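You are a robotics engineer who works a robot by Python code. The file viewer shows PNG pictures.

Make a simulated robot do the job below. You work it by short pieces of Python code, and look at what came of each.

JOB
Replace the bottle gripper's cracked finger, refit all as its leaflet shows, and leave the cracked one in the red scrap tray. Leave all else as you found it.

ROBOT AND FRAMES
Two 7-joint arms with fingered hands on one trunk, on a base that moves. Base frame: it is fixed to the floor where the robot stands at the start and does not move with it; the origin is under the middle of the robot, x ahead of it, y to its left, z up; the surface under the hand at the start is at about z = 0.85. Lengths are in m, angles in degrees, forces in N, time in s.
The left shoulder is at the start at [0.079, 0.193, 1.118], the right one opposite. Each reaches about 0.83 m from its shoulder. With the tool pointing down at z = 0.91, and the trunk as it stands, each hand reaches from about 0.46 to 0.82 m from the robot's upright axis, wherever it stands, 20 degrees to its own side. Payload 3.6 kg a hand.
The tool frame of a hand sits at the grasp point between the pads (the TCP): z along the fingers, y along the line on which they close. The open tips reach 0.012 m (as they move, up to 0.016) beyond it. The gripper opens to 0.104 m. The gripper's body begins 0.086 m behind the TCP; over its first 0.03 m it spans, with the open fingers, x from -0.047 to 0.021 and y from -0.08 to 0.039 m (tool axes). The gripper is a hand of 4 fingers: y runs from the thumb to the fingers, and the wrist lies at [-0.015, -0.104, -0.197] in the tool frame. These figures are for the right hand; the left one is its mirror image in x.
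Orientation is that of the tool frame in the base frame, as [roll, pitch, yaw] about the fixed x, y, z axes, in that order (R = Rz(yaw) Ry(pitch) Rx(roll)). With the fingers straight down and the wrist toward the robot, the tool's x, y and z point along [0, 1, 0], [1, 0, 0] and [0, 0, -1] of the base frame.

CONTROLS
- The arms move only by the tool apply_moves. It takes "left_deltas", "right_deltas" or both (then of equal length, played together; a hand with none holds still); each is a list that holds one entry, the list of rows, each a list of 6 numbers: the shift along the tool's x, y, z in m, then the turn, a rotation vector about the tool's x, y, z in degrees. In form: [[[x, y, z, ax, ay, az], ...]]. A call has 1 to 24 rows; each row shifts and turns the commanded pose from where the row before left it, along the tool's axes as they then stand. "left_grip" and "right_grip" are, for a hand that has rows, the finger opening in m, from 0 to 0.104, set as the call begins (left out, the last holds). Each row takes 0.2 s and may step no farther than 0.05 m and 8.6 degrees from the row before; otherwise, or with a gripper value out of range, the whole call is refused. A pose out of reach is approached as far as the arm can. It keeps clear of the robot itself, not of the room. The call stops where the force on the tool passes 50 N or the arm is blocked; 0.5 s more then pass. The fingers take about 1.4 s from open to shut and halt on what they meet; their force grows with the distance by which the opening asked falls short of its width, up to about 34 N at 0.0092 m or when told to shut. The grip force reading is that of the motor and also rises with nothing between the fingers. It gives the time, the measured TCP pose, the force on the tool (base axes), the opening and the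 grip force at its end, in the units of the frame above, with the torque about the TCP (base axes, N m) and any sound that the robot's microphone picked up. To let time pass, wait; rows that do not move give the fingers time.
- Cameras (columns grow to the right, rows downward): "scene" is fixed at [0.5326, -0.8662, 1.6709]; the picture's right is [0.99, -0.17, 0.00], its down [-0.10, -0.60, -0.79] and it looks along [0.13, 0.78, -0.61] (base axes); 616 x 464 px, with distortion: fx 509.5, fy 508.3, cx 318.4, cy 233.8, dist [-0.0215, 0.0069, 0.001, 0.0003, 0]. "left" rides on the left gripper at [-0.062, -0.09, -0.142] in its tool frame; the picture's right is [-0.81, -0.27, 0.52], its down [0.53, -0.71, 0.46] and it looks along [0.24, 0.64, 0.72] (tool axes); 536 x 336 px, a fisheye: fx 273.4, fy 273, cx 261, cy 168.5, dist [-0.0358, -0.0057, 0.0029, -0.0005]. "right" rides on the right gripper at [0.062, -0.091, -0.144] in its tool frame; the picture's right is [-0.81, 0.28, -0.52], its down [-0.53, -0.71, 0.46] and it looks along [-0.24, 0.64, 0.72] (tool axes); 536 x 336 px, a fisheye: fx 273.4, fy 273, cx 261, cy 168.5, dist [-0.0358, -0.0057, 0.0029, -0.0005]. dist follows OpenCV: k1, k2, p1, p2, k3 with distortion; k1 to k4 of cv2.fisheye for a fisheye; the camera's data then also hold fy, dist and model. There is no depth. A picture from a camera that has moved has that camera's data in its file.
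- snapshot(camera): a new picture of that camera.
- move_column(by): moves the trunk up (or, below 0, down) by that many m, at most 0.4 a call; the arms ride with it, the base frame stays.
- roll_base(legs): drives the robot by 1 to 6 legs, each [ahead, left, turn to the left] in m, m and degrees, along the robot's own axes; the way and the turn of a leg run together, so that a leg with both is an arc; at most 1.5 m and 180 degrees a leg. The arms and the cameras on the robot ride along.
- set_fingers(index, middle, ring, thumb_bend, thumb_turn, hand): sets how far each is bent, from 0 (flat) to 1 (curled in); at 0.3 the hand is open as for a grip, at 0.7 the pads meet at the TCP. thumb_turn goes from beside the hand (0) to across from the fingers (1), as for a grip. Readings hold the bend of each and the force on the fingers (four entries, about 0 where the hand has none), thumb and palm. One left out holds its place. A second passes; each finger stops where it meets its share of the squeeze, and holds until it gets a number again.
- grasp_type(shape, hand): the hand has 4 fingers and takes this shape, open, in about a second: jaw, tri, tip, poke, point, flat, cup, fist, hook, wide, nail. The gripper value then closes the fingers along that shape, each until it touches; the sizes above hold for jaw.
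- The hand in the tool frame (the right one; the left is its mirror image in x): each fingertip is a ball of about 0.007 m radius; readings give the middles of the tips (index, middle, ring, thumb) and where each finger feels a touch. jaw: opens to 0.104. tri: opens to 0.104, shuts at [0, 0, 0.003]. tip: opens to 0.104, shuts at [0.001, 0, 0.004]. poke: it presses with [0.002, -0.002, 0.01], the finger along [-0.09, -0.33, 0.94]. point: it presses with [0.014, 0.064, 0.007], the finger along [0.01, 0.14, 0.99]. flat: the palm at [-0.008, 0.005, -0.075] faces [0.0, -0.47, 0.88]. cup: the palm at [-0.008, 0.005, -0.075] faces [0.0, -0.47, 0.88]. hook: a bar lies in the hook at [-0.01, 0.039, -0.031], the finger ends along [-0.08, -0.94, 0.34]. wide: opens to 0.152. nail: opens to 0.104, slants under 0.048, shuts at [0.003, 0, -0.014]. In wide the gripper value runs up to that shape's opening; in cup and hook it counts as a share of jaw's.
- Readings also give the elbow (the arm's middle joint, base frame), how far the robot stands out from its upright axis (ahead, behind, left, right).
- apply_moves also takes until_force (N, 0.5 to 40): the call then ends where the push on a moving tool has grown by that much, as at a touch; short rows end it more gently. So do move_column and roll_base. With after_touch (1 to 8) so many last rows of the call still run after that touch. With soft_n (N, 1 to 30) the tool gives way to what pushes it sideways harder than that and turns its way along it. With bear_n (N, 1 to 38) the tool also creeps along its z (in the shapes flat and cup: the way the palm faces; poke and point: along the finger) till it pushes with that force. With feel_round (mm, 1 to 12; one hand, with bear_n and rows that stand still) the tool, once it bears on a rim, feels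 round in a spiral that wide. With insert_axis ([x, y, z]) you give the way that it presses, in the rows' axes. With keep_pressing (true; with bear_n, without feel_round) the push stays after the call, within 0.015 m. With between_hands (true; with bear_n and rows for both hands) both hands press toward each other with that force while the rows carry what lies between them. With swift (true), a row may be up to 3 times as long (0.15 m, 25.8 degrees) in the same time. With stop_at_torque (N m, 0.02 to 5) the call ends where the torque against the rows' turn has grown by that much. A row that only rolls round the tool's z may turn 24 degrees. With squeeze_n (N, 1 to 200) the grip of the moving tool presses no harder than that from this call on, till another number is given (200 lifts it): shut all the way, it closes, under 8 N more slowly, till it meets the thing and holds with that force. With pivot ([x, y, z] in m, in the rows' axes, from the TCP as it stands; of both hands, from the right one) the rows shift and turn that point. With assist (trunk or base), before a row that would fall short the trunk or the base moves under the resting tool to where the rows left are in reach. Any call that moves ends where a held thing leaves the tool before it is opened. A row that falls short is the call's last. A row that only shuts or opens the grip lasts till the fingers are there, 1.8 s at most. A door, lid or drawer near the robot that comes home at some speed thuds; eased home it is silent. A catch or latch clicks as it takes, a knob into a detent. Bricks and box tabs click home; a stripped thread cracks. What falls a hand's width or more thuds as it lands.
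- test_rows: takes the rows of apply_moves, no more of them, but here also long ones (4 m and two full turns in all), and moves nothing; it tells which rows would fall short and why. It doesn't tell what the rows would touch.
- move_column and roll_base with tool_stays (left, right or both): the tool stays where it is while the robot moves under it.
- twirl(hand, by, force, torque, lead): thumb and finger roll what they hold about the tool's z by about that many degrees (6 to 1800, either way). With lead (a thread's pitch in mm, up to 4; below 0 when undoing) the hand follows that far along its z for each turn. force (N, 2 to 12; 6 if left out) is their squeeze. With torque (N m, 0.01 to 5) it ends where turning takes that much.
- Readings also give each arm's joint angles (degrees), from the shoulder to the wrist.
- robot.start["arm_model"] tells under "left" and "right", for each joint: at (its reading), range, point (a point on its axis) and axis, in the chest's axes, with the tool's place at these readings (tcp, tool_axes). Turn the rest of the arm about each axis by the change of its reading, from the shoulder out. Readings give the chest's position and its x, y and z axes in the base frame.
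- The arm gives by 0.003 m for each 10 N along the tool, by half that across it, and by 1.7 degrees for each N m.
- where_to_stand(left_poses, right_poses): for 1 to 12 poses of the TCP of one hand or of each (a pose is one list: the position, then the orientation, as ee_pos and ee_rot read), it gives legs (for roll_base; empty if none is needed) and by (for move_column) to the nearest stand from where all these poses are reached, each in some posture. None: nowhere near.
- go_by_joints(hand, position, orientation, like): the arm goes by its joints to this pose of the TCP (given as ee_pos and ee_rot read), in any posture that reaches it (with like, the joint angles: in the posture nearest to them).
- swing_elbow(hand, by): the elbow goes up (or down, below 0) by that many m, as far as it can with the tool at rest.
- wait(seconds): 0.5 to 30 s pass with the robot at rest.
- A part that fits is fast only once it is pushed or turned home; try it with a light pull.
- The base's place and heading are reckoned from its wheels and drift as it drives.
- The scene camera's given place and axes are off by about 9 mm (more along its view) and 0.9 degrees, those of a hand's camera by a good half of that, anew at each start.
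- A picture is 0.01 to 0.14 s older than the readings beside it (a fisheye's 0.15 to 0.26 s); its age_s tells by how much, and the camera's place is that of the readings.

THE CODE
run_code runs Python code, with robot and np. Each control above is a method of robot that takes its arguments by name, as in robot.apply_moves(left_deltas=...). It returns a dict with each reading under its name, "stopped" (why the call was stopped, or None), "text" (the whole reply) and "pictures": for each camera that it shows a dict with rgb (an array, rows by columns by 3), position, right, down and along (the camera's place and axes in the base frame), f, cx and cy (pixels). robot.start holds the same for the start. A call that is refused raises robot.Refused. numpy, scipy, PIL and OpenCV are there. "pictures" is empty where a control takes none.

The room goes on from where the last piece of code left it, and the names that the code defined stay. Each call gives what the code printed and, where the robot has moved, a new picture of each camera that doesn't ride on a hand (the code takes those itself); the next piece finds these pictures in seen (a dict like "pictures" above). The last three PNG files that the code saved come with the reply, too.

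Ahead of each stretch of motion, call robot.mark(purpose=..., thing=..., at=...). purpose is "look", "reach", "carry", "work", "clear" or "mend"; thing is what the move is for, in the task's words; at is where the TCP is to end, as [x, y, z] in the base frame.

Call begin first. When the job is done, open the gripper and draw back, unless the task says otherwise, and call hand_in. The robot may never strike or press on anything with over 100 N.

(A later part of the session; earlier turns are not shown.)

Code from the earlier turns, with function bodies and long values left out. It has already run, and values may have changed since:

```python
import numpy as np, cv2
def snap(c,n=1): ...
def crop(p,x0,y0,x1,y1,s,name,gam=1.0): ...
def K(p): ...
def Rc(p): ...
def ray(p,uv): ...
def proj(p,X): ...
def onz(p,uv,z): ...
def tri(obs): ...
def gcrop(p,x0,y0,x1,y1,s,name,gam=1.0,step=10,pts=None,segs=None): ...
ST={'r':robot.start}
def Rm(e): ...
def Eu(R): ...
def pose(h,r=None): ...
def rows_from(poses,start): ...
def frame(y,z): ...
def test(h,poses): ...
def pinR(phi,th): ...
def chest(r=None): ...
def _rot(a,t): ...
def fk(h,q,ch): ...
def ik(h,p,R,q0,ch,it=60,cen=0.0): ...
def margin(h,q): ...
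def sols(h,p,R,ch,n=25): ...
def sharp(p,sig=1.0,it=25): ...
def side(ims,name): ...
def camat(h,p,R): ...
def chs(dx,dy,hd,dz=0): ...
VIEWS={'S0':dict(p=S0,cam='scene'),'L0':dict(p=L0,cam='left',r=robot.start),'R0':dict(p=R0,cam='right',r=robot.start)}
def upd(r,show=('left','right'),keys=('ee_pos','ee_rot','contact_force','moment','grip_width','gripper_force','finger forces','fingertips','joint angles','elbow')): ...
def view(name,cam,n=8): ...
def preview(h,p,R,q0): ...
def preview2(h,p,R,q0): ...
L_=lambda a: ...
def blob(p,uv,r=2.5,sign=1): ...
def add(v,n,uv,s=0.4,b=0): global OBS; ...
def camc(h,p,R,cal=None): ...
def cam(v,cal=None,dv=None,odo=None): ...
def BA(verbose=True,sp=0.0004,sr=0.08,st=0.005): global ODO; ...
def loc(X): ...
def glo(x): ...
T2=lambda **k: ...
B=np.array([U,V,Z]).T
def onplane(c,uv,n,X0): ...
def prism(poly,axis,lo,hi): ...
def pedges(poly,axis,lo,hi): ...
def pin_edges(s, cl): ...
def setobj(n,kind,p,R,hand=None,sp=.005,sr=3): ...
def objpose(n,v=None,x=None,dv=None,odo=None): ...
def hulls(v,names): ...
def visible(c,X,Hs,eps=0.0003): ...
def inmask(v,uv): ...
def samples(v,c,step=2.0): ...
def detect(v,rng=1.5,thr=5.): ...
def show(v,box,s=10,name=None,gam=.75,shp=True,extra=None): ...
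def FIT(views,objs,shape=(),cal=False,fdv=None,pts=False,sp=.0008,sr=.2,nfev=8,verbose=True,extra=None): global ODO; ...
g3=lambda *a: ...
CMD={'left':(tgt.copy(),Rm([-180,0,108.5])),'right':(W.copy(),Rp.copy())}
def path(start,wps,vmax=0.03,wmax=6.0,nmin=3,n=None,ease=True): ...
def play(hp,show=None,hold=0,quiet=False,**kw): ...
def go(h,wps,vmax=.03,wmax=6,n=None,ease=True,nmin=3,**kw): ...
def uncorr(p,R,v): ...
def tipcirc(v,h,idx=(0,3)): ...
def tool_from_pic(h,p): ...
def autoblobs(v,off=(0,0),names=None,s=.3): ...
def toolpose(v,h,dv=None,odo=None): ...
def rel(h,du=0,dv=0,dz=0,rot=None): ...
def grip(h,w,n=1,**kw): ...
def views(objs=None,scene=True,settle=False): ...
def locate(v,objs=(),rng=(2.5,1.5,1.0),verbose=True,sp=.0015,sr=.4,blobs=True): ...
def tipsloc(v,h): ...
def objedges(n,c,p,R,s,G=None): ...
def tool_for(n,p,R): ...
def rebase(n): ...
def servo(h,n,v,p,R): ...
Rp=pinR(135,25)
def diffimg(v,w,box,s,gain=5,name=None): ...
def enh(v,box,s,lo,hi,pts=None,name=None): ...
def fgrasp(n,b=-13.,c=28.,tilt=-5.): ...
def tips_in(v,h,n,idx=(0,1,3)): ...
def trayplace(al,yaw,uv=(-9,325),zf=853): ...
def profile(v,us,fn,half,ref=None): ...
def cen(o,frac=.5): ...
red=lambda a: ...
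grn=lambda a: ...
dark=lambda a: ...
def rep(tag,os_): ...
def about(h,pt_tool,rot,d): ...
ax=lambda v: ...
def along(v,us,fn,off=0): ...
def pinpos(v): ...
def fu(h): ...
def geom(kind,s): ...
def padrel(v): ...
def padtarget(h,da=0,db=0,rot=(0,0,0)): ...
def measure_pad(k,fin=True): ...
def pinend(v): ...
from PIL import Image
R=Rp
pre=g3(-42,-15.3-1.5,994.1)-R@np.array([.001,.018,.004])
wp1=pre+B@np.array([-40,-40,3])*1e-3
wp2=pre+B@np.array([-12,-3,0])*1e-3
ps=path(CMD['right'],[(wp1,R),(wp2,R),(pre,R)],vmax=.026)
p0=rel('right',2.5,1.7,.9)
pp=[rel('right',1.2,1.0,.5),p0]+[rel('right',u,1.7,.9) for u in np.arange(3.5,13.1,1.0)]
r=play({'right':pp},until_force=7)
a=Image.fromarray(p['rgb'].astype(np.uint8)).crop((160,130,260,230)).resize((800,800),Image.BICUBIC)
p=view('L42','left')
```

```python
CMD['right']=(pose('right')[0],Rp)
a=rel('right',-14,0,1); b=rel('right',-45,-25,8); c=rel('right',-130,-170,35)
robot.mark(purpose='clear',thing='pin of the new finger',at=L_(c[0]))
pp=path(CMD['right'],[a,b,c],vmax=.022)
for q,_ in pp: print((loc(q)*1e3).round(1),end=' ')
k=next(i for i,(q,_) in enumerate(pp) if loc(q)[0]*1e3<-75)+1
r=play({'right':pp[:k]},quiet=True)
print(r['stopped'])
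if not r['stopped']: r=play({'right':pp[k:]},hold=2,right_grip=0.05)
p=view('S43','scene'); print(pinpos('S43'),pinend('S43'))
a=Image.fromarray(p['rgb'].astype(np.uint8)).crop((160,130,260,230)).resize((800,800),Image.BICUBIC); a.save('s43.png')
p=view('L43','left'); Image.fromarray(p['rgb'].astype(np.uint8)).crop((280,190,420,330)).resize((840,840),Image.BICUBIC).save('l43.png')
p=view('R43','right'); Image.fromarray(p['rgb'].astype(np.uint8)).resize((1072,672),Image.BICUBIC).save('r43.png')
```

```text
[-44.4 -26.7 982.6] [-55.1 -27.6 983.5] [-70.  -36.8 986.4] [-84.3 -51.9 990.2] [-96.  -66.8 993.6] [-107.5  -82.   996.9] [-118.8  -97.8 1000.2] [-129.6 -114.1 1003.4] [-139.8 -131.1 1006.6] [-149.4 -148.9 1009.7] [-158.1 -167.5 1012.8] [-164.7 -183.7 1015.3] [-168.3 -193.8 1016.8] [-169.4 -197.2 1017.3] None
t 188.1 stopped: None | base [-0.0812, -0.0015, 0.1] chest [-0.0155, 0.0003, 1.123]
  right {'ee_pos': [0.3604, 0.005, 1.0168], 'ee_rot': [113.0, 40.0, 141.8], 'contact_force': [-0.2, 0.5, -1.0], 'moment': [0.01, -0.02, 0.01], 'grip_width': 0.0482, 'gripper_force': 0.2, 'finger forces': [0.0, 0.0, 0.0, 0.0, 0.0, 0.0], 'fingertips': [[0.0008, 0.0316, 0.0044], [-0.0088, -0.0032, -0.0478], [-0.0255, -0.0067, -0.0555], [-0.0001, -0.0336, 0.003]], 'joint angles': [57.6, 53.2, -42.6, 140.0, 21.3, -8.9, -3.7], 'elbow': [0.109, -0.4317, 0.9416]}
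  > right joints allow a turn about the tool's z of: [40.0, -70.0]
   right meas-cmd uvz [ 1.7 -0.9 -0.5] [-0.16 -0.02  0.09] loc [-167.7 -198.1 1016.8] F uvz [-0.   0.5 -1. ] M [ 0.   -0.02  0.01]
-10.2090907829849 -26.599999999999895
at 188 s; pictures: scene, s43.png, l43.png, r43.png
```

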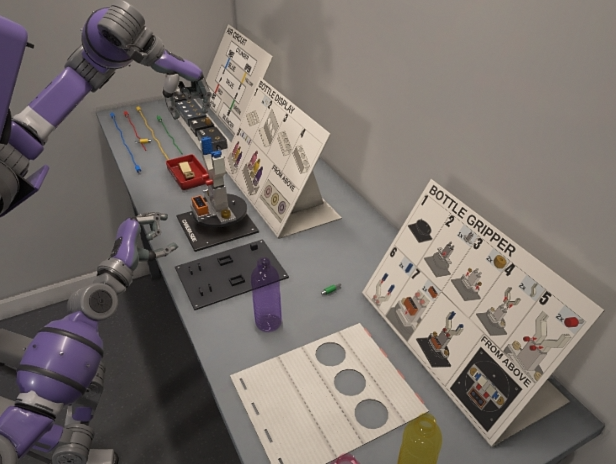

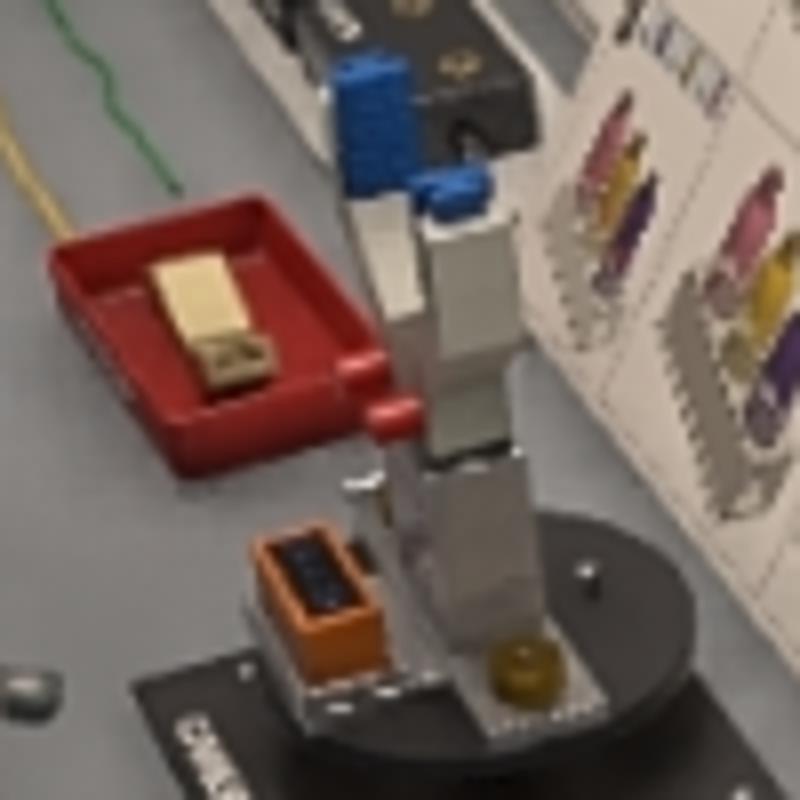

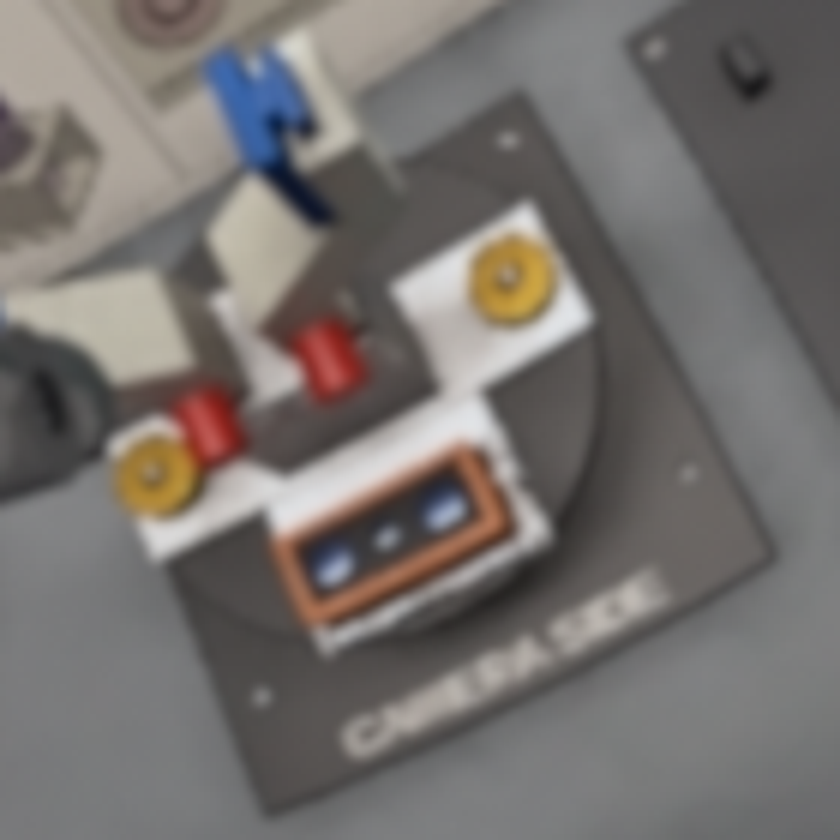

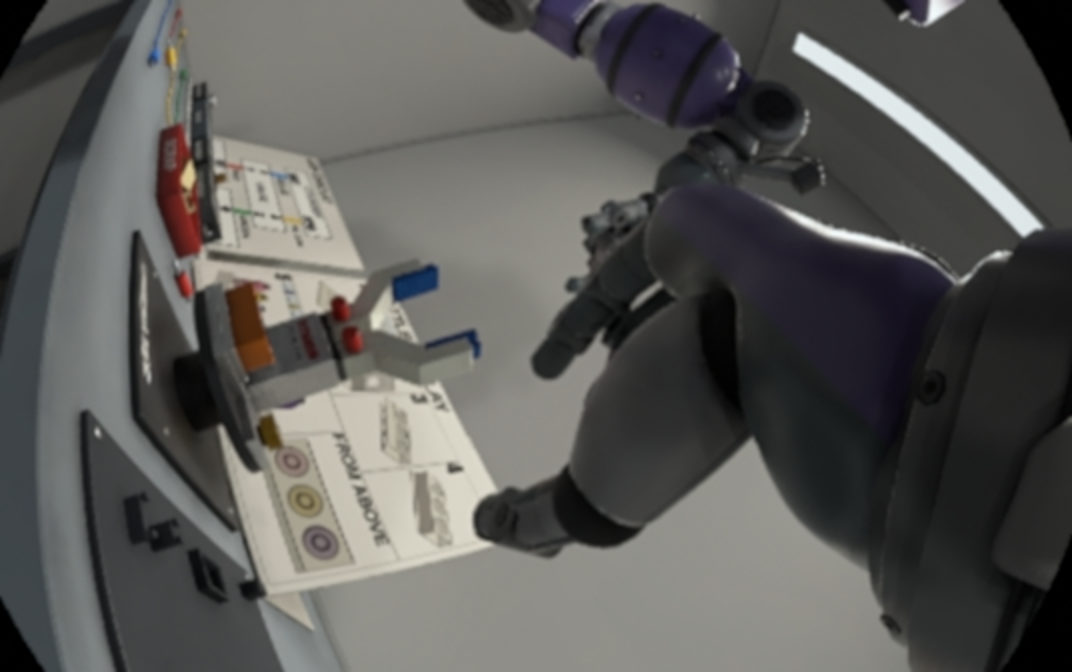

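```python
ST['r']=robot.wait(seconds=3)
p=view('S44','scene'); print(pinpos('S44'),pinend('S44'))
print([k for k in VIEWS if k.startswith('S')][:6])
s0=robot.start['pictures']['scene']['rgb'].astype(np.uint8)
s1=p['rgb'].astype(np.uint8)
box=(160,125,300,315)
A=Image.fromarray(s0).crop(box).resize((700,950),Image.BICUBIC); B_=Image.fromarray(s1).crop(box).resize((700,950),Image.BICUBIC)
o=Image.new('RGB',(1400,950)); o.paste(A,(0,0)); o.paste(B_,(700,0)); o.save('cmp.png')
o=Image.new('RGB',(1232,464)); o.paste(Image.fromarray(s0),(0,0)); o.paste(Image.fromarray(s1),(616,0)); o.save('cmp2.png')
print(ST['r']['left_grip_width'],ST['r']['right_grip_width'],ST['r'].get('left_touch'),ST['r'].get('right_touch'))
```

```text
-10.224999920527052 -26.599999999999895
['S0', 'S1', 'S2', 'S3', 'S4', 'S5']
0.049 0.0482 None None
at 191 s; pictures: scene, cmp.png, cmp2.png
```

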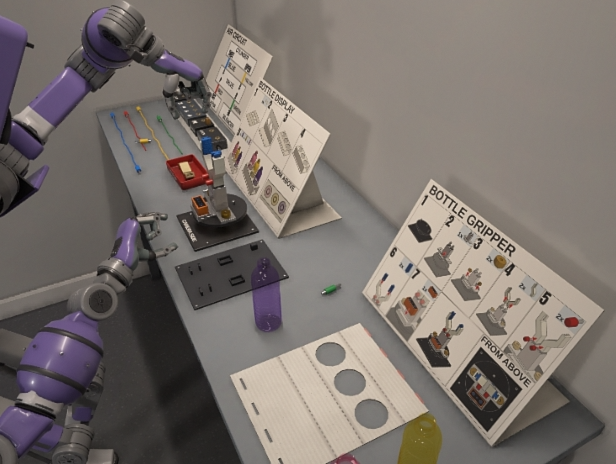

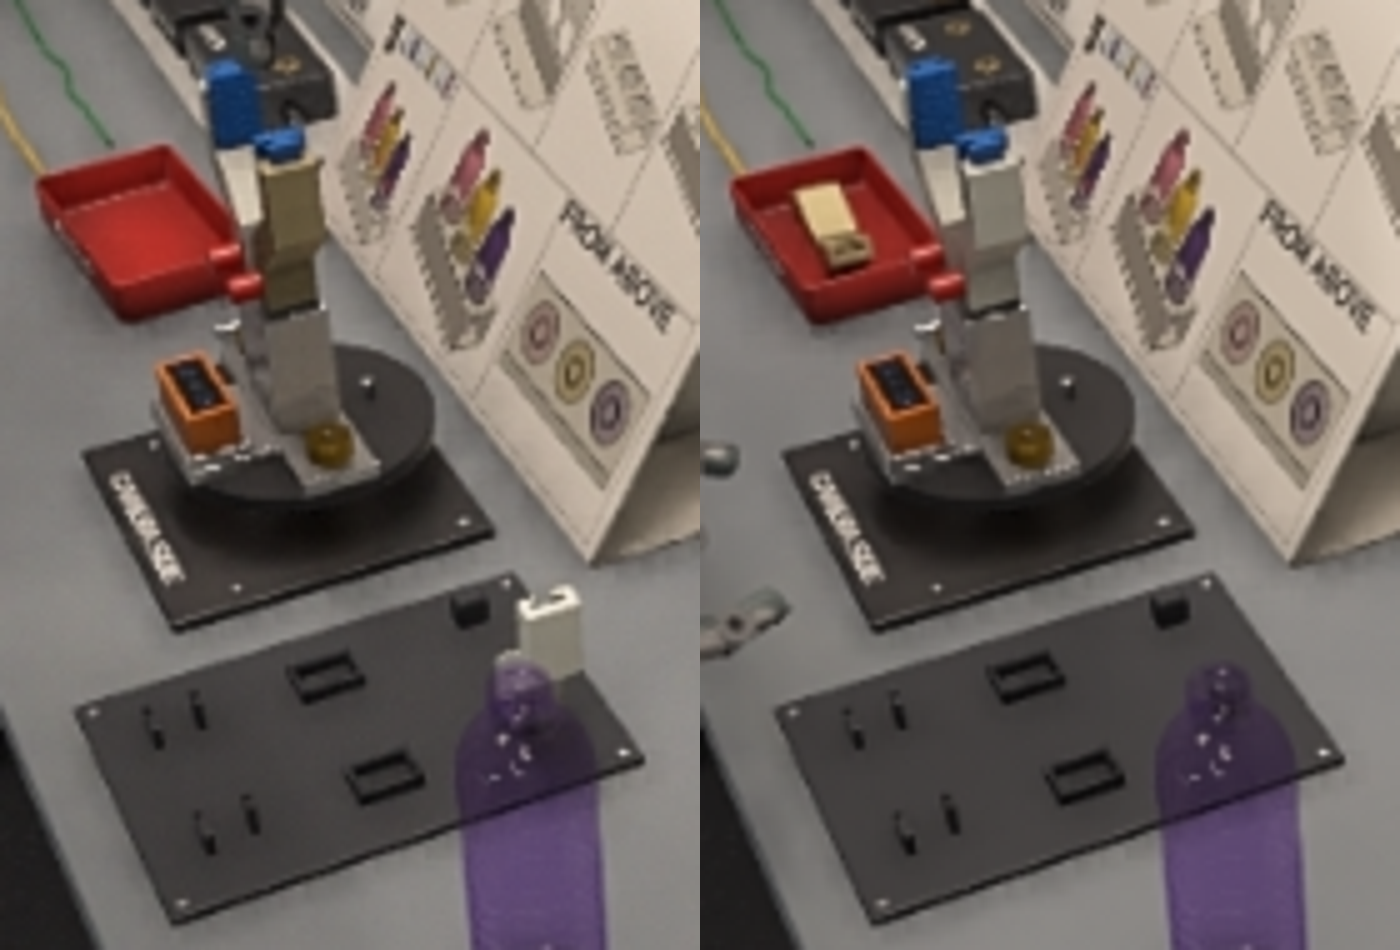

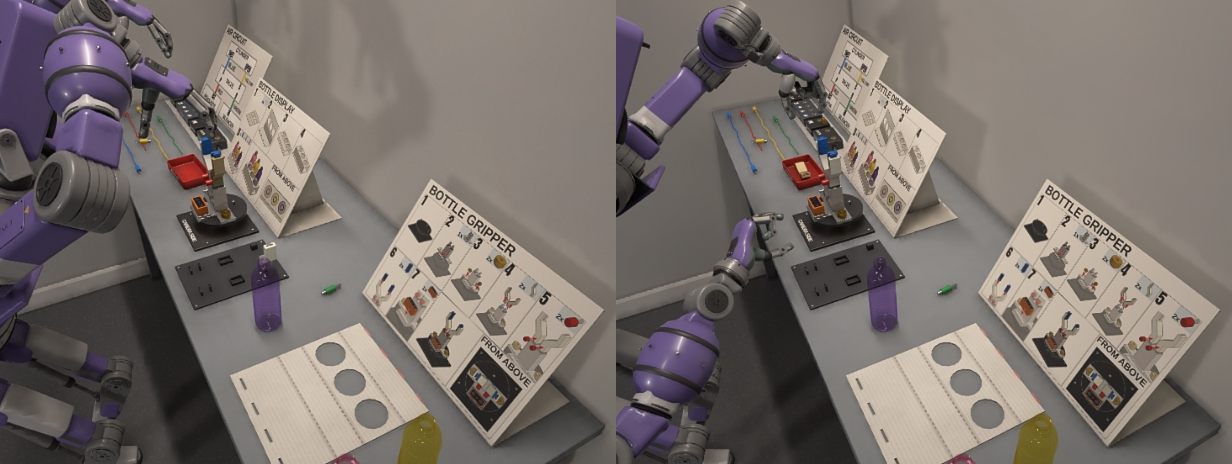

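Request:
hand_in()

```text
Handed in.
```

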